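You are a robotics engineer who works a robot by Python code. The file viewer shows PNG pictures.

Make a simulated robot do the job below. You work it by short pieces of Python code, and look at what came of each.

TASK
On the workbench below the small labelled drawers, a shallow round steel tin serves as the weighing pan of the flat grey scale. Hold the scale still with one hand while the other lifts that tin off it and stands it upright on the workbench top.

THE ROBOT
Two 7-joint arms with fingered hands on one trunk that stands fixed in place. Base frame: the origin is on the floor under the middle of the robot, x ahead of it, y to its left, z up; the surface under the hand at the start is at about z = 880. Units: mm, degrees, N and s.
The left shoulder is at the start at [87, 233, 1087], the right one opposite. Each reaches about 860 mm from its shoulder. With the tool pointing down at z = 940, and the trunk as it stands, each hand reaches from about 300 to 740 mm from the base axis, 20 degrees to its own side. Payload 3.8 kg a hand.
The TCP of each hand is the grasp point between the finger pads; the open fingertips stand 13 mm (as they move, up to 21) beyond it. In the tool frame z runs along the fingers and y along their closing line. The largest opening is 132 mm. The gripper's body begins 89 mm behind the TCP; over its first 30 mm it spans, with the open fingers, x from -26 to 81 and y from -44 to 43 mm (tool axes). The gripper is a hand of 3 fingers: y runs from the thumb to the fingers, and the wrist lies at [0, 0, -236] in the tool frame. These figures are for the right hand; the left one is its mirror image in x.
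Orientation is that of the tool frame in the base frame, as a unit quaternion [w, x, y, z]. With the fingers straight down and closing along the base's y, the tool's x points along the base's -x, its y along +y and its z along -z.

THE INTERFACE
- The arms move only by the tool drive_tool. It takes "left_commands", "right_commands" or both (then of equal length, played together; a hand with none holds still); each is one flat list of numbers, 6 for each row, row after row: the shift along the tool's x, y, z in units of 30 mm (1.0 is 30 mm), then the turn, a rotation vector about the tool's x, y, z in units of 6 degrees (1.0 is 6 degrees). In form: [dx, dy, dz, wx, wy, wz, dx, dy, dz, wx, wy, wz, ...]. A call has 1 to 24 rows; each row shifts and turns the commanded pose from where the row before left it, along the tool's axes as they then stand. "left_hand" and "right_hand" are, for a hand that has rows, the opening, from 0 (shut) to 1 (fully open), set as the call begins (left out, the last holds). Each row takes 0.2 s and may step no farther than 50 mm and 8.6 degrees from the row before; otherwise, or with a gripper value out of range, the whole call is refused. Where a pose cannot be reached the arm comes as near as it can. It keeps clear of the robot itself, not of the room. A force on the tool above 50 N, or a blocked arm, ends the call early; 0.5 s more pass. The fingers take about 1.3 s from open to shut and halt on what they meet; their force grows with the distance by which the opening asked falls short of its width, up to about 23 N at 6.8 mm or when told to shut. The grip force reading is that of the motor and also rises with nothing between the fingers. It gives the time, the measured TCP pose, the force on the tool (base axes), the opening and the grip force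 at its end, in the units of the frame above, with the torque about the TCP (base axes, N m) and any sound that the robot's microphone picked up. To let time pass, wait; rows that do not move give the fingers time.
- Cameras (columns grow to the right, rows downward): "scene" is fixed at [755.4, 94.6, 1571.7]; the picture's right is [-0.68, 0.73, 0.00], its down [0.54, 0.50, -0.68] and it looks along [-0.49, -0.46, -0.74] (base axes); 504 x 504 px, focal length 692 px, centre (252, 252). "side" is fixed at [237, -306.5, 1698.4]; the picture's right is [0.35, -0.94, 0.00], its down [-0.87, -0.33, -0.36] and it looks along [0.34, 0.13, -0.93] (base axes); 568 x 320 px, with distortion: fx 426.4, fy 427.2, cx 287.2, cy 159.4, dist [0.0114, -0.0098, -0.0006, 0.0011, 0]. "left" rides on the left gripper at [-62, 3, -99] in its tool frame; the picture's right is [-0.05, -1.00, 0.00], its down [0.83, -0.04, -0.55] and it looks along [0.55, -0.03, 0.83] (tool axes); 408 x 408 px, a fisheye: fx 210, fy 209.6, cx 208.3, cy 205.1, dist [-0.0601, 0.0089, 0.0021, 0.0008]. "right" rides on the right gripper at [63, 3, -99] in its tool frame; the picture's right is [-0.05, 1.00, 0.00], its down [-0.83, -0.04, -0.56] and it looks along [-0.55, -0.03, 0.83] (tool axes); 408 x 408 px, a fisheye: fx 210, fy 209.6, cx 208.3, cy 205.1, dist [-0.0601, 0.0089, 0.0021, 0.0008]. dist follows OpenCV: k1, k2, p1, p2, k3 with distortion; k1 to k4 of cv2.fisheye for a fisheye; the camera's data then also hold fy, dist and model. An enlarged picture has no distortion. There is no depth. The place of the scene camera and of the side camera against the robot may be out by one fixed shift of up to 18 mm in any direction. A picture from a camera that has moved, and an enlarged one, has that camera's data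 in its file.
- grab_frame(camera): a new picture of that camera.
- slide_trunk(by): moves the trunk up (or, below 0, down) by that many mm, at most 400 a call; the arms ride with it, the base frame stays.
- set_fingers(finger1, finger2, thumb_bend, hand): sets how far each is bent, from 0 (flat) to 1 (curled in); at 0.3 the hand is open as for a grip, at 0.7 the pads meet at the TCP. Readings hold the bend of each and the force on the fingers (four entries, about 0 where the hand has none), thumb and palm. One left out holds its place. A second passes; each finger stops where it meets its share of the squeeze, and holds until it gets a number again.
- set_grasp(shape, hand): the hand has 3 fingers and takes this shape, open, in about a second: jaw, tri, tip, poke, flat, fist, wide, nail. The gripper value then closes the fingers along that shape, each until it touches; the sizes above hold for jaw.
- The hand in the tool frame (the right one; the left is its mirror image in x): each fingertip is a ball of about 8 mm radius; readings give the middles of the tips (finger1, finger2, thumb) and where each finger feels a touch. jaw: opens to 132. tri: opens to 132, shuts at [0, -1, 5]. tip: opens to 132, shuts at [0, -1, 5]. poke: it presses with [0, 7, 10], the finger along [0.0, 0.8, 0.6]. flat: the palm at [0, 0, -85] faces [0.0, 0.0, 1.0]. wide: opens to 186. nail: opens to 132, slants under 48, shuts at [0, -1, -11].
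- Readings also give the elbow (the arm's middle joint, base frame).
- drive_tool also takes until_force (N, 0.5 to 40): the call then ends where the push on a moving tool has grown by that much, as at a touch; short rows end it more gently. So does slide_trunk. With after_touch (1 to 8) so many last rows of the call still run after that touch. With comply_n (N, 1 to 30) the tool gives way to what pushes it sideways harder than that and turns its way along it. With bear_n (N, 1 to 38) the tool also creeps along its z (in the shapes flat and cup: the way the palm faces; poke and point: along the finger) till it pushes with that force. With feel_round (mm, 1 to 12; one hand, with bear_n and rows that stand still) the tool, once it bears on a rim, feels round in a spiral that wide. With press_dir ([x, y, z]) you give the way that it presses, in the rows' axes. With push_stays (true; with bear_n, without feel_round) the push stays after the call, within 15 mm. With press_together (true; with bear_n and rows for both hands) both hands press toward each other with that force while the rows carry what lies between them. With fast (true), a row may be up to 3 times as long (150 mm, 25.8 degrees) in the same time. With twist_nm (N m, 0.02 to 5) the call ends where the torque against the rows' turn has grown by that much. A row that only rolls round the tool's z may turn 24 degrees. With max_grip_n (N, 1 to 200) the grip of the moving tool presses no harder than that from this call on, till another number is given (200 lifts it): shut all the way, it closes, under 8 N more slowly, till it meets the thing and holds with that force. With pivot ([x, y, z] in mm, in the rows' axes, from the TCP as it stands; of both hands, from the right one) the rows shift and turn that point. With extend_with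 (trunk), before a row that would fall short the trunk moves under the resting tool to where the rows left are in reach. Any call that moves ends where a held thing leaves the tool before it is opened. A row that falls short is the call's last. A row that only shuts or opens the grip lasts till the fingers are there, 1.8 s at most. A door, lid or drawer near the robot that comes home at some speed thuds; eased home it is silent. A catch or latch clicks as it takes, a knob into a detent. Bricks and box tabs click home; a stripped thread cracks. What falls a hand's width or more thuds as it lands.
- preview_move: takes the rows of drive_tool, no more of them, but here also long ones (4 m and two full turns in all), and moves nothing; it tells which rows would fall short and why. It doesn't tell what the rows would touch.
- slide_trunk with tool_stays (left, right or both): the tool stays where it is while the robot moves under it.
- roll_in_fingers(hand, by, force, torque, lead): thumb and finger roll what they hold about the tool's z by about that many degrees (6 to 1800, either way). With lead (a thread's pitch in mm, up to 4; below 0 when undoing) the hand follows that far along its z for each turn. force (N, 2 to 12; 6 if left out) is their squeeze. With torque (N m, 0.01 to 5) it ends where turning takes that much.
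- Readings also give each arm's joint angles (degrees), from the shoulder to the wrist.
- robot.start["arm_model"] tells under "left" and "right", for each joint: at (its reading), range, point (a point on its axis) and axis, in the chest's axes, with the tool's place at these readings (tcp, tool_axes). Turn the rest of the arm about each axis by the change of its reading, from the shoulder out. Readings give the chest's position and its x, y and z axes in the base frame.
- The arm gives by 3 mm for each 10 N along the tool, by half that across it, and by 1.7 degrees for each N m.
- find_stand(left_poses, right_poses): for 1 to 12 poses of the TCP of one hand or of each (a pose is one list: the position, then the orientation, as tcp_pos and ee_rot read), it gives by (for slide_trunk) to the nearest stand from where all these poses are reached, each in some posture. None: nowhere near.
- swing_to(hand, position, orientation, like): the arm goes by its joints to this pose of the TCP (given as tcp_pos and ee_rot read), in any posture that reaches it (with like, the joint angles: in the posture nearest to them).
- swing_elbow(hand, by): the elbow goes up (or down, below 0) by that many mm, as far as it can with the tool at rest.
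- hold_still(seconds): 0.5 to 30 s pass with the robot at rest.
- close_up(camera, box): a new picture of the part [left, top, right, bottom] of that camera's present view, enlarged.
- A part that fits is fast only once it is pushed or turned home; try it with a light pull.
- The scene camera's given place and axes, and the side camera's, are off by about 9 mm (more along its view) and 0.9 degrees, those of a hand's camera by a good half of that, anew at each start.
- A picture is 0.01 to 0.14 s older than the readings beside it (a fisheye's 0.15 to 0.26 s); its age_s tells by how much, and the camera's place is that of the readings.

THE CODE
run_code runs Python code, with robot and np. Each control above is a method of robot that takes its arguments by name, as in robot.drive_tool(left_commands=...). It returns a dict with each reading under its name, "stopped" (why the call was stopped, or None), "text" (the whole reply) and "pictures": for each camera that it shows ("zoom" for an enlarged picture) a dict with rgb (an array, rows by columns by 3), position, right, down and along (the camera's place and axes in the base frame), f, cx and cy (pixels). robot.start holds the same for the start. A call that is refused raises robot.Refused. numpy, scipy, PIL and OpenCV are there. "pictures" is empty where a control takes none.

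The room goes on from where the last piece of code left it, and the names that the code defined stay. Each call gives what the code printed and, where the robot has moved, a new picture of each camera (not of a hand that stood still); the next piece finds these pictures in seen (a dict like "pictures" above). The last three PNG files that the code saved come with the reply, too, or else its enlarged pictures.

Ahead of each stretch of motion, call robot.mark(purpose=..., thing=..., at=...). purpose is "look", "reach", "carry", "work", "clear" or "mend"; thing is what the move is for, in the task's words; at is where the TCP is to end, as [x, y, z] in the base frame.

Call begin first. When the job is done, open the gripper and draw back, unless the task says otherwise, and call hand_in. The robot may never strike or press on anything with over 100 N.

Request:
begin()

```text
The code runs in /workdir/runs/start0.
t: 0.0
left_tcp_pos: [507.1, -2.9, 1082.1]
left_ee_rot: [0.0, -0.001, 1.0, 0.0]
left_contact_force: [0.3, 0.0, -0.8]
left_wrist_torque: [-0.01, -0.03, -0.03]
left_width: 131.8
left_finger_force: 0.0
left_shape: jaw
left_bend: [0.3, 0.3, 0.3]
left_finger forces: [0.0, 0.0, 0.0, 0.1, 0.1, 0.0]
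left_fingertips: [[-11.6, 73.7, 5.0], [12.1, 74.1, 5.1], [0.0, -74.9, 4.3]]
left_joint angles: [130.5, 35.2, -57.5, 72.9, -79.4, 114.7, -18.4]
left_elbow: [394.0, 241.6, 1189.2]
right_tcp_pos: [364.5, -427.7, 1156.2]
right_ee_rot: [0.0, -0.001, 1.0, 0.0]
right_contact_force: [-0.5, 0.0, -0.5]
right_wrist_torque: [0.06, -0.04, 0.02]
right_width: 131.8
right_finger_force: 0.0
right_shape: jaw
right_bend: [0.3, 0.3, 0.3]
right_finger forces: [0.1, 0.0, 0.0, 0.0, 0.1, 0.0]
right_fingertips: [[12.2, 73.8, 4.5], [-11.1, 73.5, 5.4], [0.2, -74.9, 4.1]]
right_joint angles: [45.3, 132.6, 3.7, 91.3, -47.5, 108.7, 106.2]
right_elbow: [94.4, -482.5, 1277.5]
trunk travel left (down, up): [-375.0, 107.0]
chest position: [40.6, -0.3, 1074.4]
chest axes: [[0.8929, 0.0, -0.4503], [0.0, 1.0, 0.0], [0.4503, 0.0, 0.8929]]
at 0 s; pictures: scene, right, left, side
```

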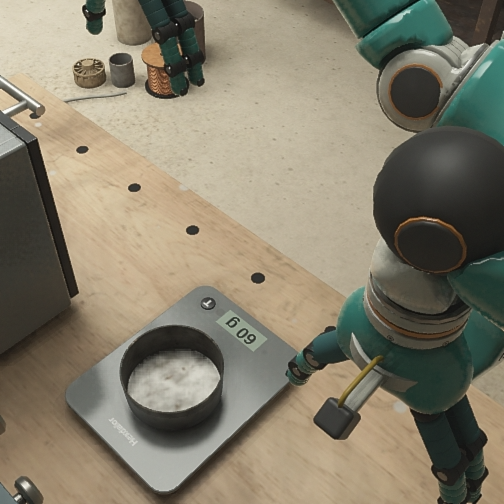

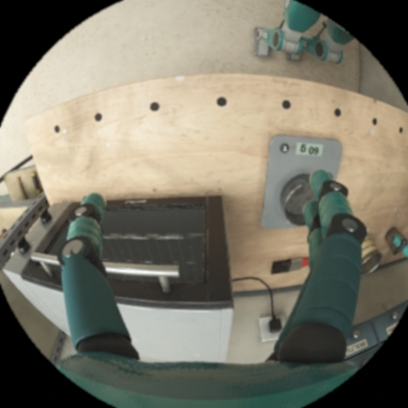

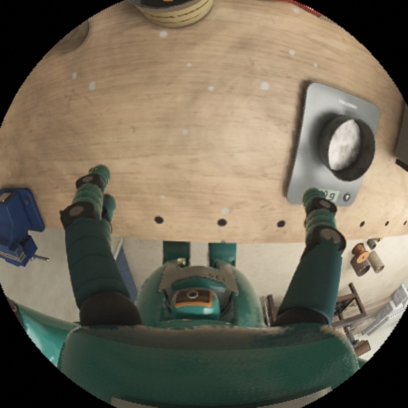

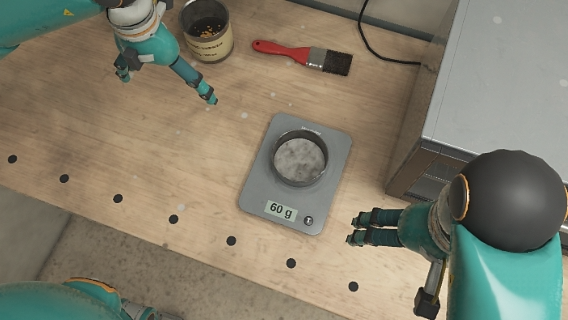

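```python
import json
from PIL import Image
s=robot.start
print(s.keys())
for k,p in s['pictures'].items():
    print(k,{a:(b if a!='rgb' else b.shape) for a,b in p.items()})
print(s['arm_model'])
z1=robot.close_up(camera='scene',box=[50,270,310,504])
z2=robot.close_up(camera='side',box=[220,95,380,255])
z3=robot.close_up(camera='left',box=[270,65,400,225])
for z in (z1,z2,z3):
    print(z['text']); p=z['pictures']['zoom']; print({a:(b if a!='rgb' else b.shape) for a,b in p.items()})
```

```text
dict_keys(['stopped', 'text', 't', 'left_tcp_pos', 'left_ee_rot', 'left_contact_force', 'left_wrist_torque', 'left_width', 'left_finger_force', 'left_shape', 'left_bend', 'left_finger forces', 'left_fingertips', 'left_joint angles', 'left_elbow', 'right_tcp_pos', 'right_ee_rot', 'right_contact_force', 'right_wrist_torque', 'right_width', 'right_finger_force', 'right_shape', 'right_bend', 'right_finger forces', 'right_fingertips', 'right_joint angles', 'right_elbow', 'trunk travel left (down, up)', 'chest position', 'chest axes', 'pictures', 'arm_model'])
scene {'position': array([ 755.4,   94.6, 1571.7]), 'right': array([-0.6821,  0.7312,  0.    ]), 'down': array([ 0.5392,  0.5031, -0.6754]), 'along': array([-0.4939, -0.4607, -0.7375]), 'f': 692.4, 'cx': 252.0, 'cy': 252.0, 'age_s': 0.119, 'rgb': (504, 504, 3)}
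right {'position': array([ 301.6, -424.1, 1255. ]), 'right': array([ 5.380e-02,  9.985e-01, -2.000e-04]), 'down': array([ 0.8303, -0.0446,  0.5556]), 'along': array([ 0.5547, -0.03  , -0.8315]), 'f': 210.0, 'cx': 208.3, 'cy': 205.1, 'fy': 209.6, 'dist': array([-0.0601,  0.0089,  0.0021,  0.0008]), 'model': 'fisheye', 'age_s': 0.218, 'rgb': (408, 408, 3)}
left {'position': array([ 570.8,   -2.1, 1179.9]), 'right': array([ 0.0521, -0.9986, -0.0012]), 'down': array([-0.8314, -0.0441,  0.554 ]), 'along': array([-0.5532, -0.0279, -0.8325]), 'f': 210.0, 'cx': 208.3, 'cy': 205.1, 'fy': 209.6, 'dist': array([-0.0601,  0.0089,  0.0021,  0.0008]), 'model': 'fisheye', 'age_s': 0.16, 'rgb': (408, 408, 3)}
side {'position': array([ 237. , -306.5, 1698.4]), 'right': array([ 0.3528, -0.9357,  0.    ]), 'down': array([-0.8714, -0.3285, -0.3643]), 'along': array([ 0.3409,  0.1285, -0.9313]), 'f': 426.4, 'cx': 287.2, 'cy': 159.4, 'fy': 427.2, 'dist': array([ 0.0114, -0.0098, -0.0006,  0.0011,  0.    ]), 'model': 'radial', 'age_s': 0.132, 'rgb': (320, 568, 3)}
{'left': {'at': [130.52, 35.21, -57.47, 72.89, -79.42, 114.68, -18.43], 'range': [[-66.0, 170.0], [-23.0, 147.0], [-147.0, 147.0], [2.0, 144.0], [-164.0, 164.0], [-115.0, 115.0], [-172.0, 172.0]], 'point': [[20.0, 173.9, 0.0], [35.5, 233.0, 32.1], [105.4, 243.9, 98.1], [264.1, 241.7, 261.2], [292.4, 170.9, 325.6], [306.2, -3.5, 427.2], [331.0, -3.5, 378.1]], 'axis': [[0.0, -0.9553, -0.2955], [-0.6497, -0.2247, 0.7262], [-0.7229, -0.113, -0.6817], [0.6742, -0.3311, -0.6601], [-0.0683, 0.8621, -0.5021], [0.8467, 0.3163, 0.4279], [-0.451, -0.0002, 0.8925]], 'slides': [False, False, False, False, False, False, False], 'tcp': [412.8, -3.5, 216.3], 'tool_axes': [[-0.8925, -0.0002, -0.451], [-0.0002, 1.0, 0.0001], [0.451, 0.0002, -0.8925]]},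 'right': {'at': [45.31, 132.57, 3.66, 91.26, -47.49, 108.7, 106.25], 'range': [[-66.0, 170.0], [-23.0, 147.0], [-147.0, 147.0], [2.0, 144.0], [-164.0, 164.0], [-115.0, 115.0], [-172.0, 172.0]], 'point': [[20.0, -173.9, 0.0], [34.5, -241.1, 5.8], [5.0, -316.0, 59.5], [-44.2, -483.4, 205.7], [10.8, -480.9, 288.8], [145.9, -427.3, 429.7], [170.7, -427.3, 380.6]], 'axis': [[0.0, -0.9553, 0.2955], [-0.7033, -0.2101, -0.6791], [-0.3047, -0.7741, 0.555], [-0.6859, 0.5826, 0.4361], [0.6675, 0.2648, 0.696], [-0.2497, 0.9601, -0.1259], [0.4505, 0.0001, -0.8928]], 'slides': [False, False, False, False, False, False, False], 'tcp': [252.4, -427.3, 218.7], 'tool_axes': [[-0.8928, 0.0002, -0.4505], [0.0001, 1.0, 0.0002], [0.4505, 0.0001, -0.8928]]}}
1.94 times; it has an f, cx and cy of its own
{'position': array([ 755.4,   94.6, 1571.7]), 'right': array([-0.6821,  0.7312,  0.    ]), 'down': array([ 0.5392,  0.5031, -0.6754]), 'along': array([-0.4939, -0.4607, -0.7375]), 'f': 1342.1, 'cx': 391.6, 'cy': 15.5, 'age_s': 0.119, 'rgb': (504, 504, 3)}
2.00 times; it has an f, cx and cy of its own
{'position': array([ 237. , -306.5, 1698.4]), 'right': array([ 0.3528, -0.9357,  0.    ]), 'down': array([-0.8714, -0.3285, -0.3643]), 'along': array([ 0.3409,  0.1285, -0.9313]), 'f': 852.4, 'cx': 258.4, 'cy': 128.3, 'age_s': 0.132, 'rgb': (319, 568, 3)}
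0.85 times; it has an f, cx and cy of its own
{'position': array([ 570.8,   -2.1, 1179.9]), 'right': array([ 0.0521, -0.9986, -0.0012]), 'down': array([-0.8314, -0.0441,  0.554 ]), 'along': array([-0.5532, -0.0279, -0.8325]), 'f': 177.9, 'cx': 26.2, 'cy': 381.4, 'age_s': 0.16, 'rgb': (408, 408, 3)}
at 0 s; pictures: 002_zoom.png, 003_zoom.png, 004_zoom.png
```

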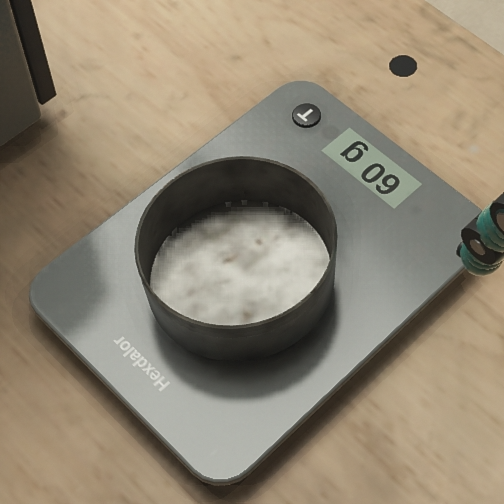

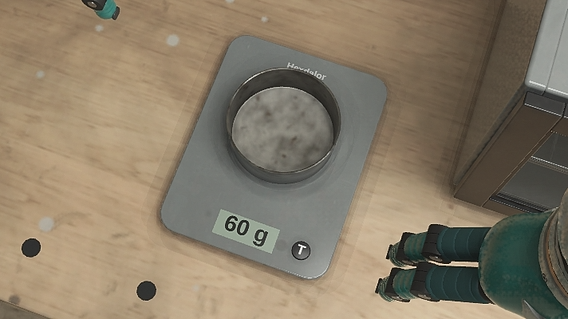

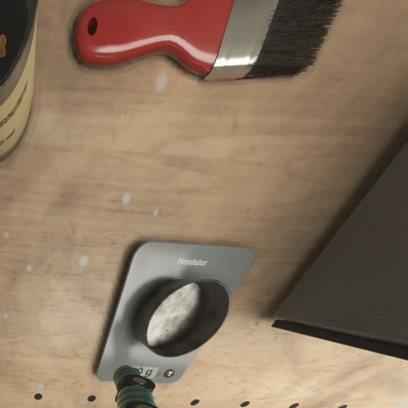

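```python
import cv2
S=robot.start['pictures']
def ray(p,u,v):
    x=(u-p['cx'])/p['f']; y=(v-p['cy'])/p.get('fy',p['f'])
    m=p.get('model')
    if m=='fisheye':
        td=np.hypot(x,y); k=p['dist']; t=td
        for _ in range(20):
            t=td/(1+k[0]*t**2+k[1]*t**4+k[2]*t**6+k[3]*t**8)
        d=np.array([x/td*np.sin(t),y/td*np.sin(t),np.cos(t)])
    elif m=='radial':
        q=cv2.undistortPoints(np.array([[[x,y]]],float),np.eye(3),np.array(p['dist']))[0,0]
        d=np.array([q[0],q[1],1])
    else: d=np.array([x,y,1.])
    w=d[0]*p['right']+d[1]*p['down']+d[2]*p['along']
    return np.array(p['position']),w/np.linalg.norm(w)
def proj(p,P):
    P=np.atleast_2d(P)-p['position']
    X=np.stack([P@p['right'],P@p['down'],P@p['along']],1)
    m=p.get('model')
    if m=='fisheye':
        r=np.hypot(X[:,0],X[:,1]); t=np.arctan2(r,X[:,2]); k=p['dist']
        td=t*(1+k[0]*t**2+k[1]*t**4+k[2]*t**6+k[3]*t**8)
        x=X[:,0]/r*td; y=X[:,1]/r*td
    elif m=='radial':
        q=cv2.projectPoints(X,np.zeros(3),np.zeros(3),np.eye(3),np.array(p['dist']))[0][:,0]
        x,y=q[:,0],q[:,1]
    else: x=X[:,0]/X[:,2]; y=X[:,1]/X[:,2]
    return np.stack([x*p['f']+p['cx'],y*p.get('fy',p['f'])+p['cy']],1)
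def onz(p,u,v,z):
    o,d=ray(p,u,v); return o+d*(z-o[2])/d[2]
def tri(*obs):
    A=np.zeros((3,3)); b=np.zeros(3); R=[]
    for p,u,v in obs:
        o,d=ray(p,u,v); M=np.eye(3)-np.outer(d,d); A+=M; b+=M@o; R.append((o,M))
    X=np.linalg.solve(A,b)
    return X.round(1),[round(float(np.linalg.norm(M@(X-o))),1) for o,M in R]
Z1=z1['pictures']['zoom'];Z2=z2['pictures']['zoom'];Z3=z3['pictures']['zoom']
print('T',tri((Z1,306,115),(Z2,301,250)))
print('T',tri((Z1,306,115),(Z2,301,250),(Z3,170,374),(S['right'],285,148)))
for n,a,b in [('d1',(324,145),(280,230)),('d2',(347,128),(274,253)),('d3',(421,183),(212,232)),('d4',(397,208),(220,209))]:
    print(n,tri((Z1,*a),(Z2,*b)))
for a,b,c in [((258,278),(231,241),(287,104)),((192.5,230),(291,263),(221.5,101.5)),((134,187.5),(353,287),(155,106))]:
    print('hole',tri((S['scene'],*a),(S['side'],*b)),tri((S['scene'],*a),(S['side'],*b),(S['right'],*c)))
za=robot.close_up(camera='scene',box=[110,315,235,440])['pictures']['zoom']
zb=robot.close_up(camera='side',box=[235,120,365,193])['pictures']['zoom']
def save(p,n,k=2):
    im=Image.fromarray(p['rgb']); im.resize((im.width*k,im.height*k),Image.LANCZOS).save(n)
save(za,'a.png');save(zb,'b.png');save(S['right'],'c.png',3)
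```

```text
T (array([ 421.3, -282.3,  934.8]), [3.8, 3.8])
T (array([ 417.7, -285.1,  907.8]), [14.7, 9.8, 13.5, 5.9])
d1 (array([ 431.2, -257.8,  936.9]), [3.3, 3.3])
d2 (array([ 410.3, -259.6,  931.8]), [3.2, 3.2])
d3 (array([ 409. , -199.9,  931.4]), [3.9, 3.9])
d4 (array([ 431.7, -198.4,  931.7]), [3.5, 3.5])
hole (array([ 358.7, -205.2,  993. ]), [44.9, 44.9]) (array([ 340.8, -241.6,  929.2]), [31.3, 79.4, 55.1])
hole (array([ 360.6, -308.5,  993.7]), [43.7, 43.7]) (array([ 342.4, -352. ,  949.1]), [29.6, 75.7, 56.2])
hole (array([ 361. , -413.3,  991.8]), [43.0, 43.0]) (array([ 343.7, -450.3,  971.9]), [35.6, 65.0, 49.7])
at 0 s; pictures: a.png, b.png, c.png
```

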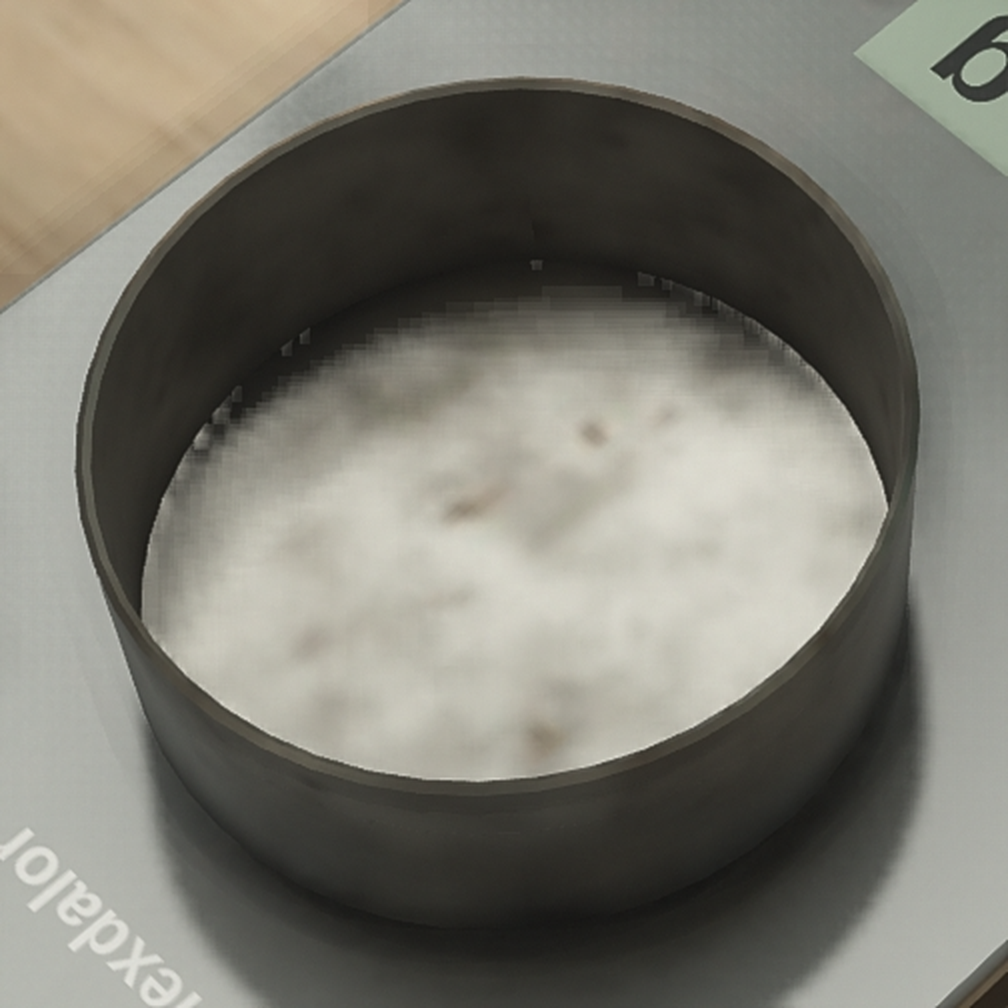

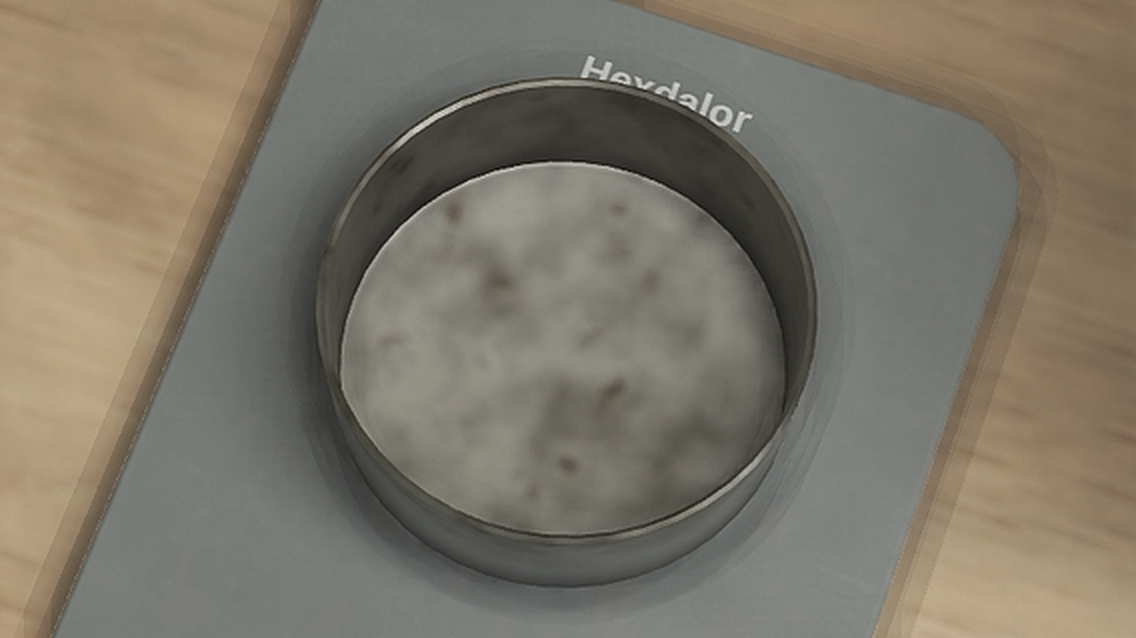

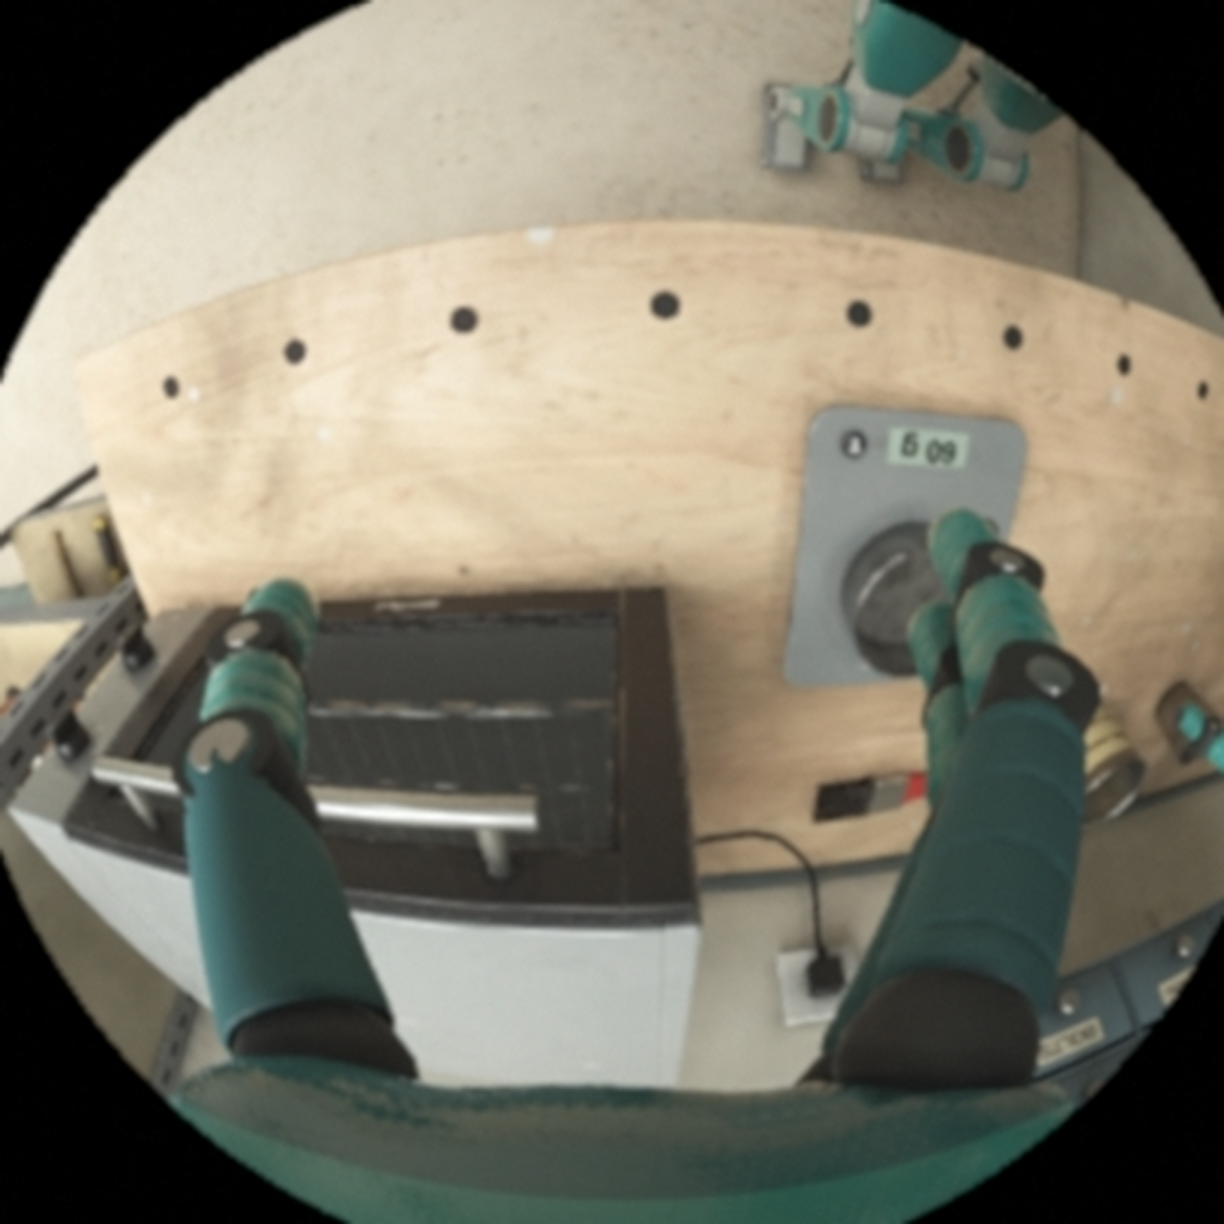

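```python
H={'side':[(12,159),(64,178),(118,198),(173,219),(231,241),(291,263),(353,287)],
'scene':[(258,278),(192.5,230),(134,187.5),(82,149)],
'right':[(57,129),(98,117),(154.5,106),(221.5,101.5),(286,104),(337.5,112),(374.5,121),(401,130)],
'left':[(158,220),(221,222),(281,224),(363,224),(388,223)]}
def refine(p,u,v,r=7):
    g=p['rgb'].astype(float).mean(2); u0,v0=int(round(u)),int(round(v))
    x0,x1=max(0,u0-r),min(g.shape[1],u0+r+1)
    w=g[v0-r:v0+r+1,x0:x1]; hi=np.percentile(w,75); lo=w.min()
    m=np.clip((hi-w)/(hi-lo)-0.35,0,0.4); yy,xx=np.mgrid[v0-r:v0+r+1,x0:x1]
    return (m*xx).sum()/m.sum(),(m*yy).sum()/m.sum()
HR={}
for k,l in H.items():
    HR[k]=[refine(S[k],*a,r=8 if k=='scene' else 6) for a in l]
    for a in HR[k]: print(k,np.round(a,1),onz(S[k],*a,880).round(1))
save(S['left'],'a.png',3);save(S['side'],'b.png',2);save(S['scene'],'c.png',2)
```

```text
side [ 12.  158.6] [337.9 337.5 880. ]
side [ 63.8 178.1] [338.9 215.3 880. ]
side [117.5 198.1] [340.2  93.3 880. ]
side [173.  218.8] [341.3 -28.7 880. ]
side [230.8 240.3] [ 342.6 -151.   880. ]
side [290.6 262.8] [ 343.6 -273.2  880. ]
side [353.  286.2] [ 344.8 -395.4  880. ]
scene [257.5 277.7] [ 320.6 -301.1  880. ]
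scene [192.1 229.8] [ 318.4 -427.3  880. ]
scene [134.  187.3] [ 316.5 -553.9  880. ]
scene [ 81.9 149.2] [ 314.3 -681.7  880. ]
right [ 56.6 128.7] [ 329.8 -762.5  880. ]
right [ 97.8 116.7] [ 331.5 -642.9  880. ]
right [154.3 106.2] [ 333.3 -522.9  880. ]
right [221.3 101.3] [ 334.9 -403.3  880. ]
right [286.  104.2] [ 336.7 -283.5  880. ]
right [337.2 112.1] [ 338.5 -164.   880. ]
right [374.3 121.1] [340.  -44.1 880. ]
right [400.6 129.7] [342.   75.9 880. ]
left [158.5 219.5] [334.8  78.  880. ]
left [221.6 222.1] [335.7 -38.3 880. ]
left [280.7 223.5] [ 336.4 -153.5  880. ]
left [361.7 223.6] [ 337.8 -381.4  880. ]
left [386.5 223. ] [ 338.8 -494.5  880. ]
at 0 s; pictures: a.png, b.png, c.png
```

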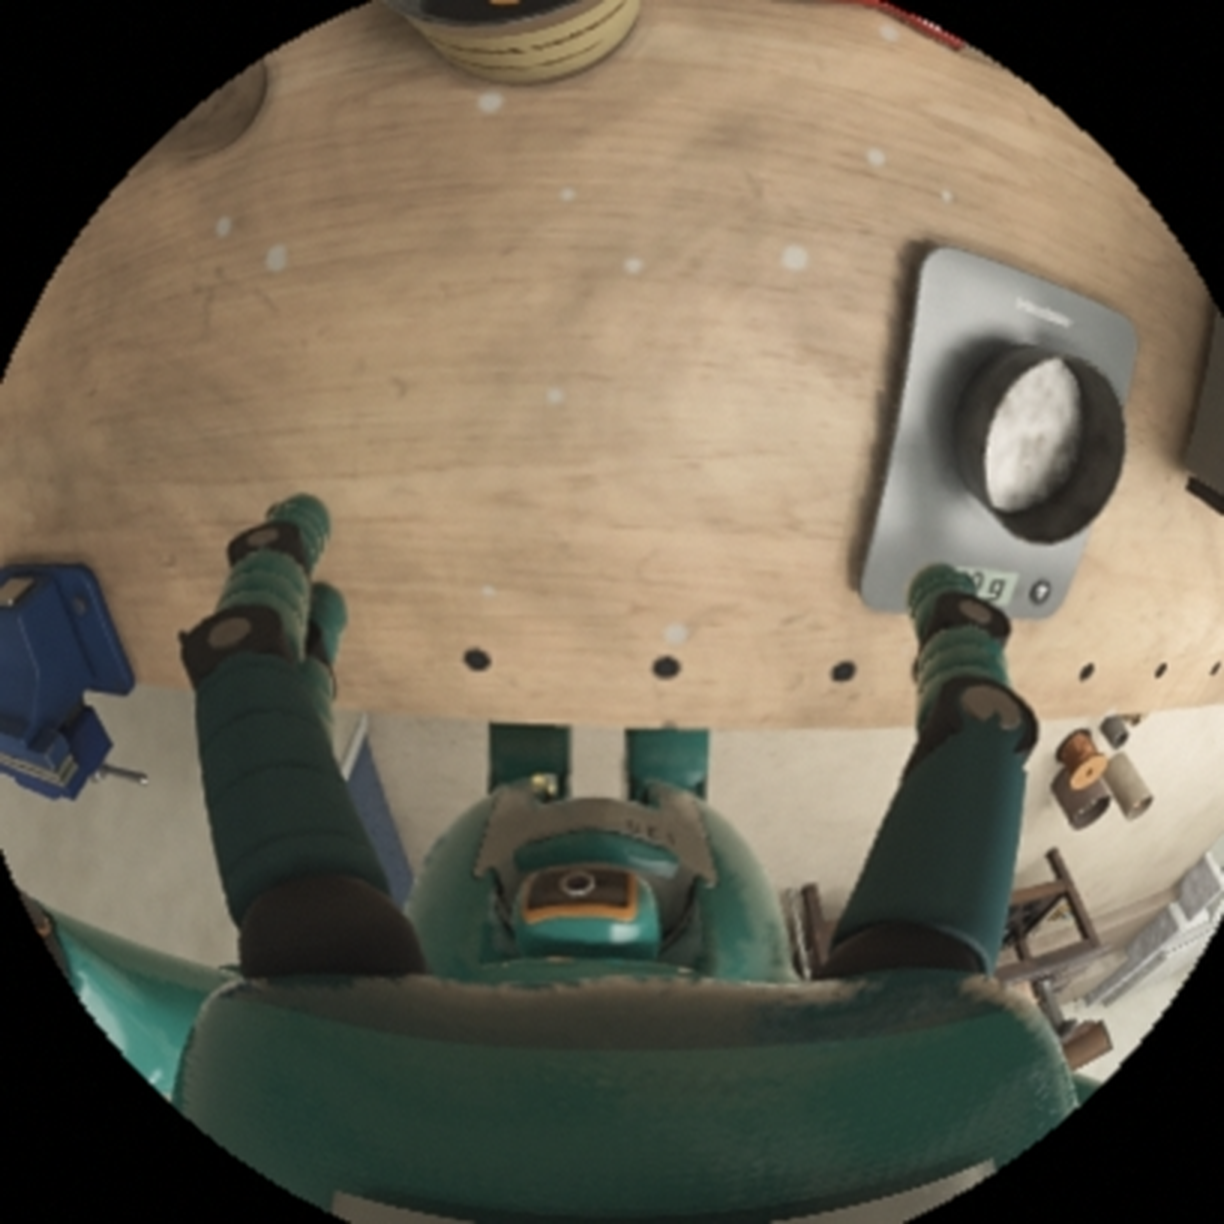

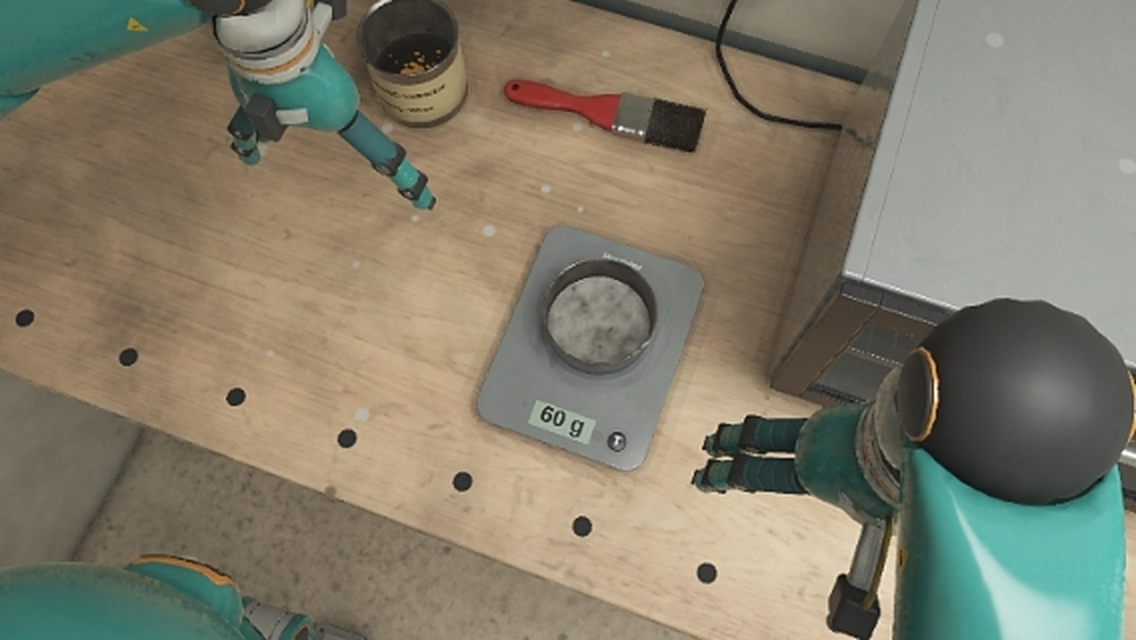

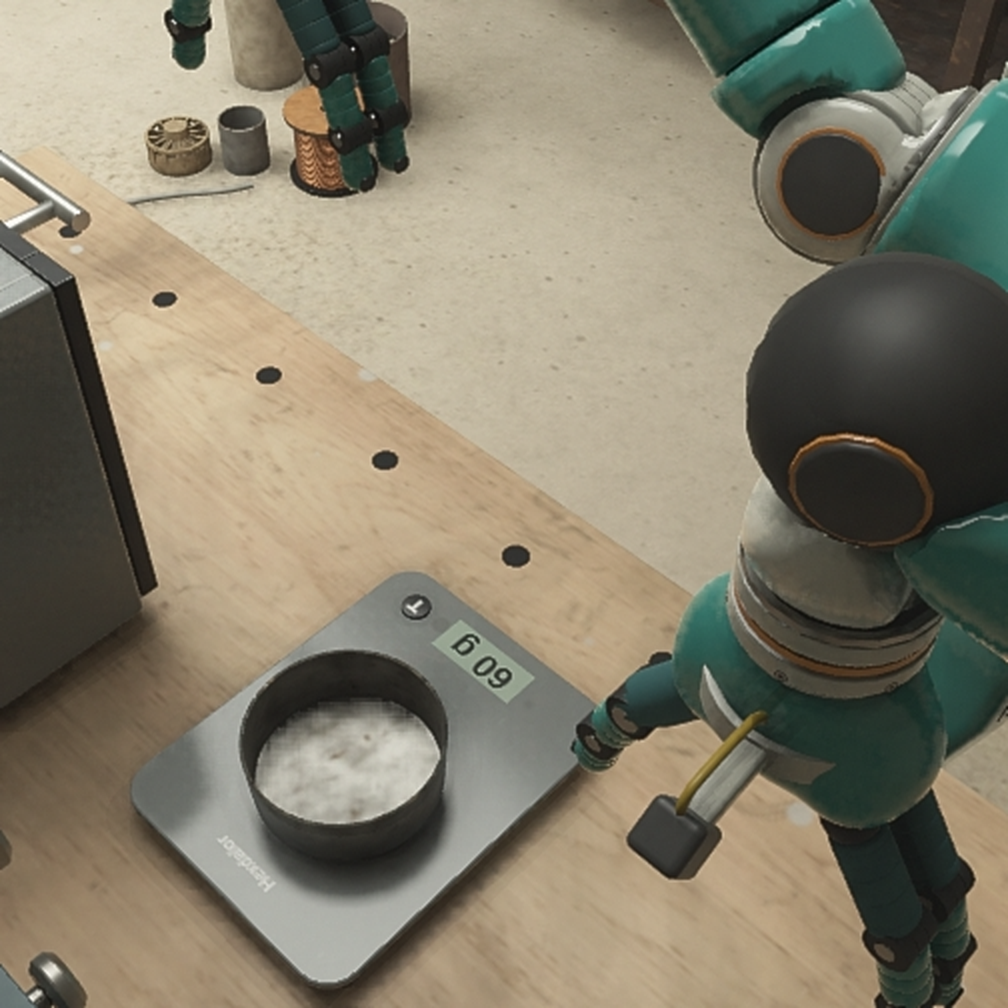

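```python
from scipy.optimize import least_squares
from scipy.spatial.transform import Rotation as Rot
def corr(p,c):
    q=dict(p); R=Rot.from_rotvec(np.radians(c[3:6])).as_matrix()
    q['position']=p['position']+c[:3]
    for k in('right','down','along'): q[k]=R@p[k]
    return q
cams=['scene','side','left','right']
idx={'side':[-3,-2,-1,0,1,2,3],'scene':[2,3,4,5],'right':[6,5,4,3,2,1,0,-1],'left':[-1,0,1,3,4]}
def u2(a,k): return ((a[0]+.5)/k-.5,(a[1]+.5)/k-.5)
# free points: (obs list, plane id)
pts={'T':([('scene',Z1,(306,115)),('side',Z2,(301,250)),('left',S['left'],u2((1040,592),3)),('right',S['right'],u2((853,444),3))],'free'),
'd1':([('scene',Z1,(322,145)),('side',Z2,(280,230)),('right',S['right'],u2((887,464),3)),('left',S['left'],u2((1019,573),3))],'top'),
'd2':([('scene',Z1,(347,128)),('side',Z2,(273,254)),('right',S['right'],u2((890,428),3))],'top'),
'd3':([('scene',Z1,(421,183)),('side',Z2,(212,232)),('right',S['right'],u2((969,434),3))],'top'),
'd4':([('scene',Z1,(397,208)),('side',Z2,(220,209)),('right',S['right'],u2((965,469),3))],'top'),
'p1':([('side',S['side'],u2((488,231),2)),('left',S['left'],u2((794,258),3))],'b'),
'p2':([('side',S['side'],u2((546,189),2)),('left',S['left'],u2((876,157),3))],'b'),
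'p3':([('side',S['side'],u2((356,265),2)),('left',S['left'],u2((555,396),3))],'b'),
'p4':([('side',S['side'],u2((362,414),2)),('left',S['left'],u2((676,634),3)),('scene',S['scene'],u2((799,813),2)),('right',S['right'],u2((1117,397),3))],'b'),
'p5':([('scene',S['scene'],u2((368,375),2)),('right',S['right'],u2((540,236),3))],'b'),
'p6':([('scene',S['scene'],u2((77,249),2)),('right',S['right'],u2((195,394),3))],'b'),
'p7':([('side',S['side'],u2((415,218),2)),('left',S['left'],u2((632,266),3))],'b'),
'r1':([('scene',za,u2((594,433),2)),('side',zb,u2((568,465),2))],'free'),
'r2':([('scene',za,u2((543,739),2)),('side',zb,u2((499,280),2))],'free'),
}
known=[('scene',u2((361,176),2),(376.5,-353.9,1151)),('scene',u2((395,157),2),(352.5,-353.9,1151.5)),('scene',u2((190,54),2),(364.5,-502.6,1152)),
('scene',u2((595,755),2),(507.1,-77.9,1078)),('side',u2((424,200),2),(507.1,-77.9,1078)),('side',u2((714,441),2),(376.5,-353.9,1151)),('side',u2((704,480),2),(352.5,-353.9,1151.5))]
for k,uv,P in known: print(k,uv,proj(S[k],np.array(P)))
names=list(pts)
def unpack(x):
    C={k:x[6*i:6*i+6] for i,k in enumerate(cams)}
    h=x[24:30]; P={n:x[30+3*i:33+3*i] for i,n in enumerate(names)}
    return C,h,P
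def res(x):
    C,h,P=unpack(x); r=[]
    for k in cams:
        f=k in('scene','side')
        r+=list(C[k][:3]/(9 if f else 3))+list(C[k][3:]/(0.55 if f else 0.33))
        q=corr(S[k],C[k])
        for i,uv in zip(idx[k],HR[k]):
            X=np.array([h[0]+i*h[3],h[1]-i*h[4],h[2]]); r+=list((proj(q,X)[0]-uv)/0.3)
    for n in names:
        for k,p,uv in pts[n][0]:
            r+=list((proj(corr(p,C[k]),P[n])[0]-uv)/(0.7 if 'model' in p else 1.2))
        if pts[n][1]=='b': r.append((P[n][2]-h[2])/0.3)
        if pts[n][1]=='top': r.append((P[n][2]-h[5])/0.3)
    for k,uv,X in known: r+=list((proj(corr(S[k],C[k]),np.array(X))[0]-uv)/1.5)
    r.append((h[2]-880)/6)
    return np.array(r)
x0=np.concatenate([np.zeros(24),[337,-40,880,0,120,900]]+[onz(pts[n][0][0][1],*pts[n][0][0][2],880 if pts[n][1]=='b' else 900) for n in names])
sol=least_squares(res,x0,loss='soft_l1'); C,h,P=unpack(sol.x)
np.set_printoptions(suppress=True,precision=2)
print(sol.cost,np.abs(sol.fun).max());print(C);print(h);print(P)
```

```text
scene (180.25, 87.75) [[183.65239319 108.60586526]]
scene (197.25, 78.25) [[200.59102896  98.05795732]]
scene (94.75, 26.75) [[100.6153475   49.22829295]]
scene (297.25, 377.25) [[304.86878332 389.91123915]]
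side (211.75, 99.75) [[214.87266167 107.78168292]]
side (356.75, 220.25) [[359.65938562 231.84546501]]
side (351.75, 239.75) [[354.16246529 249.33560793]]
21.633128334566358 3.5830706712846094
{'scene': array([ -3.47,  -2.87, -14.52,   1.17,   0.07,   0.38]), 'side': array([ -2.34,  -6.18, -11.5 ,  -0.07,   0.63,  -0.36]), 'left': array([ 3.87,  2.12, 10.75, -0.46, -0.1 ,  0.15]), 'right': array([-1.83,  0.54,  0.4 , -0.  ,  0.23,  1.  ])}
[330.4  -40.62 878.21   0.38 120.48 896.68]
{'T': array([ 413.55, -286.72,  896.99]), 'd1': array([ 424.59, -261.85,  896.75]), 'd2': array([ 402.04, -262.35,  896.61]), 'd3': array([ 401.12, -201.59,  896.67]), 'd4': array([ 424.38, -200.02,  896.69]), 'p1': array([582.84, -84.08, 878.21]), 'p2': array([ 650.22, -123.34,  878.21]), 'p3': array([499.28,  29.76, 878.2 ]), 'p4': array([357.05, -44.17, 878.25]), 'p5': array([ 283.31, -472.52,  878.21]), 'p6': array([ 343.44, -739.29,  878.21]), 'p7': array([569.52,  -5.32, 878.22]), 'r1': array([ 495.9 , -240.31,  897.7 ]), 'r2': array([ 532.51, -210.64,  897.63])}
at 0 s; pictures: none, as the robot has not moved
```

```python
cza=corr(za,C['scene']); czb=corr(zb,C['side']); cZ1=corr(Z1,C['scene']); cZ2=corr(Z2,C['side'])
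CS={k:corr(S[k],C[k]) for k in cams}
rimA=[(520,77),(77,460),(920,410),(480,795),(200,205),(790,172),(830,640),(200,712)]
rimB=[(570,78),(316,305),(818,310),(565,543),(400,140),(740,143)]
botA=[(480,927),(230,845),(800,812)]; botB=[(565,587),(420,535),(715,528)]
def rr(x):
    r=[]
    for p,l,z in((cza,rimA,x[2]),(czb,rimB,x[2]),(cza,botA,x[4]),(czb,botB,x[4])):
        for a in l:
            X=onz(p,*u2(a,2),z); r.append(np.hypot(X[0]-x[0],X[1]-x[1])-x[3])
    return r
f=least_squares(rr,[510,-230,935,48,897]); print(f.x,np.round(f.fun,1))
for a in [(233,37),(388,82),(322,284),(157,224),(200,125),(360,170),(310,57),(240,255)]: print('side',onz(cZ2,*a,896.7))
for a in [(301,76),(25,297),(215,488),(120,398),(350,361),(150,190),(400,148)]: print('scene',onz(cZ1,*a,896.7))
print('oven base',onz(CS['side'],386,193,890),onz(CS['scene'],72,300,890), tri((CS['side'],386,193),(CS['scene'],72,298)))
print('oven top',tri((CS['side'],422,137),(CS['scene'],26,145)),tri((CS['side'],422,137),(CS['right'],233,308)))
print('handle end',tri((CS['right'],179,271),(CS['scene'],41,110)))
print('can',onz(CS['side'],210,50,878),'brush',onz(CS['side'],255,45,885),onz(CS['side'],348,75,885))
print('knob', tri((CS['scene'],27,491),(CS['right'],356,334)))
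```

```text
[ 518.18 -231.1   935.75   53.95  902.78] [ 1.   0.1  0.6 -0.5  0.1 -0.3  0.2  0.2 -0.5  0.3  0.4  0.6 -1.1 -0.1
  0.2  0.5  0.6  0.1 -1.1 -1.6]
side [ 600.24 -147.26  896.7 ]
side [ 607.05 -312.52  896.7 ]
side [ 390.35 -315.73  896.7 ]
side [ 390.04 -150.15  896.7 ]
side [ 497.93 -151.26  896.7 ]
side [ 508.22 -314.68  896.7 ]
side [ 606.18 -229.36  896.7 ]
side [ 389.47 -234.79  896.7 ]
scene [ 393.88 -311.36  896.7 ]
scene [ 609.46 -307.54  896.7 ]
scene [ 608.68 -151.04  896.7 ]
scene [ 611.01 -223.01  896.7 ]
scene [ 512.47 -150.96  896.7 ]
scene [ 515.87 -312.9   896.7 ]
scene [ 391.24 -227.89  896.7 ]
oven base [ 518.1  -409.64  890.  ] [ 520.56 -412.21  890.  ] (array([ 518.6, -410.8,  892.7]), [2.0, 2.0])
oven top (array([ 525.6, -404.4, 1137.8]), [0.5, 0.5]) (array([ 525.8, -403.6, 1137.2]), [1.2, 1.2])
handle end (array([ 472.4, -461.1, 1119.2]), [0.7, 0.7])
can [707.17  49.29 878.  ] brush [749.95 -42.98 885.  ] [ 747.78 -261.24  885.  ]
knob (array([ 718.1, -106.9, 1169.4]), [1.2, 1.2])
at 0 s; pictures: none, as the robot has not moved
```

```python
def Rq(q): return Rot.from_quat([q[1],q[2],q[3],q[0]])
def qR(R): q=R.as_quat(); return [float(q[3]),float(q[0]),float(q[1]),float(q[2])]
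def pose(r,h): return np.array(r[h+'_tcp_pos'],float),Rq(r[h+'_ee_rot'])
def rows_from(p,R,poses):
    out=[]
    for p2,R2 in poses:
        out+=list(R.inv().apply(p2-p)/30)+list(np.degrees((R.inv()*R2).as_rotvec())/6); p,R=p2,R2
    return [float(v) for v in out]
def ease(n): 
    t=np.arange(1,n+1)/n; return 0.35*t+0.65*(0.5-0.5*np.cos(np.pi*t))
def bez(pts,s):
    pts=[np.array(a,float) for a in pts]
    while len(pts)>1: pts=[a*(1-s)+b*s for a,b in zip(pts[:-1],pts[1:])]
    return pts[0]
def path(p,R,via,R2,n):
    w=(R.inv()*R2).as_rotvec()
    return [(bez([p]+via,s),R*Rot.from_rotvec(w*s)) for s in ease(n)]
R0=Rot.from_matrix(np.diag([-1,1,-1.]))
RL=Rot.from_euler('z',-38,degrees=True)*Rot.from_euler('y',-13,degrees=True)*R0
zr=np.array([0.31,0.265,-0.913]); zr/=np.linalg.norm(zr)
ax=np.cross([0,0,-1],zr); RR=Rot.from_rotvec(ax/np.linalg.norm(ax)*np.arccos(-zr[2]))*R0
print(RL.as_matrix(),RR.as_matrix())
print('right tips',RR.apply([[12,8,5],[-12,8,5],[0,-9,4]]),'cam',RR.apply([81,0,-89]))
cur=robot.start
pl,Rl=pose(cur,'left'); pr,Rr=pose(cur,'right')
LH=np.array([518,-231,985.]); RH=np.array([422,-220,935.])
PL=path(pl,Rl,[[514,-170,1060],LH],RL,14); PR=path(pr,Rr,[[405,-270,1040],RH],RR,14)
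extraL=[(np.array([518,-231,921.]),RL),(np.array([518,-231,970.]),RL),(np.array([500,-40,960.]),RL),(np.array([500,-40,902.]),RL)]
extraR=[(np.array([422,-220,908.]),RR)]*4
pv=robot.preview_move(left_commands=rows_from(pl,Rl,PL+extraL),right_commands=rows_from(pr,Rr,PR+extraR))
print(pv['text'])
```

```text
[[-0.77  0.62  0.18]
 [ 0.6   0.79 -0.14]
 [-0.22  0.   -0.97]] [[-0.95 -0.04  0.31]
 [ 0.04  0.96  0.27]
 [-0.31  0.27 -0.91]]
right tips [[-10.19   9.55  -6.17]
 [ 12.6    8.52   1.28]
 [  1.63  -7.61  -6.04]] cam [-104.52  -20.11   56.15]
every row is in reach
left fingertips at the last pose, as now bent (base frame): [[556.0, 10.0, 899.0], [537.0, 24.0, 894.0], [454.0, -100.0, 898.0]]
right fingertips at the last pose, as now bent (base frame): [[410.0, -147.0, 919.0], [433.0, -148.0, 927.0], [427.0, -291.0, 884.0]]
at 0 s; pictures: scene, side
```

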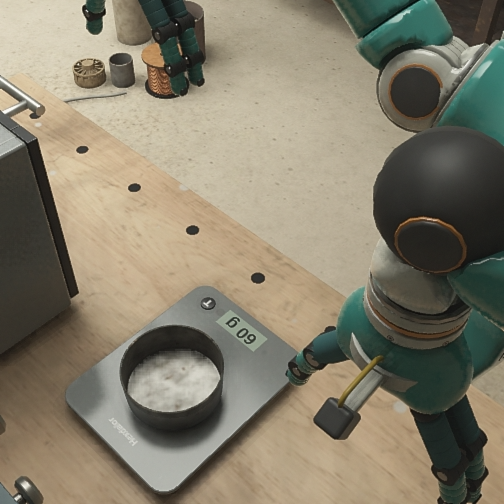

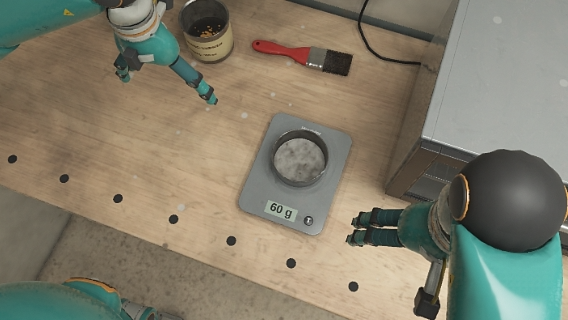

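```python
robot.mark(purpose='reach',thing='flat grey scale (right hand), while the left hand goes over the steel tin',at=[422,-220,935])
cur=robot.drive_tool(left_commands=rows_from(pl,Rl,PL),right_commands=rows_from(pr,Rr,PR),left_hand=1.0,right_hand=0.0)
print(cur['text'])
```

```text
t: 3.3
left_tcp_pos: [518.3, -230.4, 984.8]
left_ee_rot: [0.107, 0.323, 0.94, -0.035]
left_contact_force: [0.5, 0.5, 0.8]
left_wrist_torque: [-0.01, 0.03, 0.02]
left_width: 131.8
left_finger_force: 0.1
left_shape: jaw
left_bend: [0.3, 0.3, 0.3]
left_finger forces: [0.0, 0.0, 0.0, 0.0, 0.0, 0.1]
left_fingertips: [[-11.6, 73.7, 5.0], [12.1, 74.1, 5.1], [0.0, -74.9, 4.3]]
left_joint angles: [136.6, 4.0, -72.2, 44.6, -86.1, 87.9, -57.0]
left_elbow: [353.5, 67.5, 1165.9]
right_tcp_pos: [423.3, -218.3, 935.8]
right_ee_rot: [0.16, 0.001, 0.978, 0.133]
right_contact_force: [0.4, 0.1, -0.3]
right_wrist_torque: [0.0, -0.02, -0.01]
right_width: 50.6
right_finger_force: 0.0
right_shape: jaw
right_bend: [0.56, 0.57, 0.53]
right_finger forces: [0.2, 0.0, 0.0, 0.0, 0.2, 0.1]
right_fingertips: [[11.5, 30.1, 5.4], [-11.7, 30.0, 5.2], [-0.5, -37.0, 4.1]]
right_joint angles: [18.2, 135.9, 10.9, 133.5, -62.0, 36.8, 141.9]
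right_elbow: [153.0, -465.0, 1284.7]
left joints allow a turn about the tool's z of: [110.0, -230.0]
right joints allow a turn about the tool's z of: [40.0, -320.0]
trunk travel left (down, up): [-375.0, 107.0]
chest position: [42.1, 0.5, 1072.8]
chest axes: [[0.8921, -0.0001, -0.4519], [0.0, 1.0, -0.0002], [0.4519, 0.0002, 0.8921]]
at 3 s; pictures: scene, right, left, side
```

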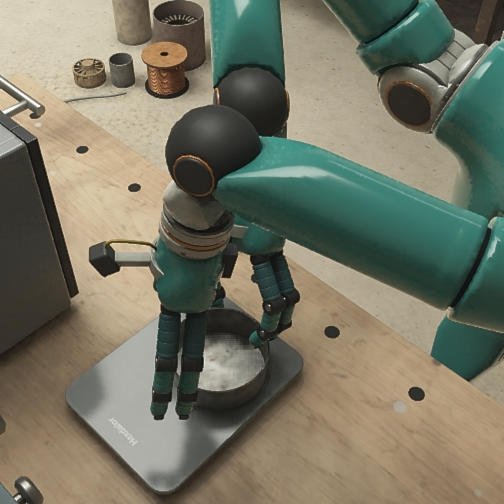

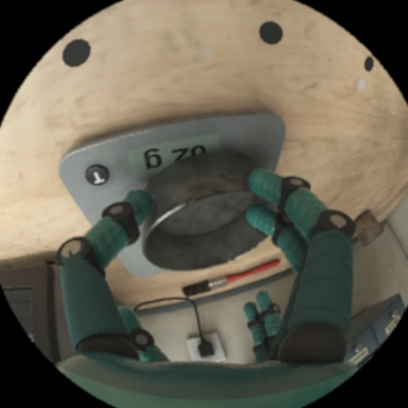

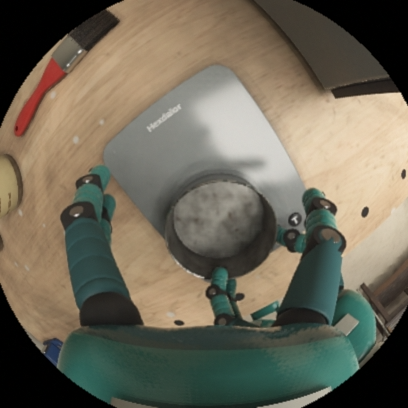

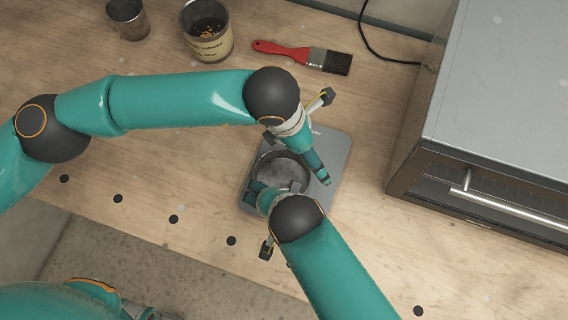

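```python
S1={k:seen[k] for k in seen}
for k in S1: print(k,S1[k]['position'],S1[k]['age_s'])
zc=robot.close_up(camera='scene',box=[170,270,320,420])['pictures']['zoom']
gr=robot.grab_frame(camera='right'); gl=robot.grab_frame(camera='left')
print(gr['text'])
gR=gr['pictures']['right']; gL=gl['pictures']['left']
save(zc,'a.png');save(gR,'b.png',3);save(gL,'c.png',3)
```

```text
scene [ 755.4   94.6 1571.7] 0.131
right [ 331.7 -238.6 1007.3] 0.23
left [ 550.8 -254.3 1094.7] 0.172
side [ 237.  -306.5 1698.4] 0.111
taken
at 3 s; pictures: a.png, b.png, c.png
```

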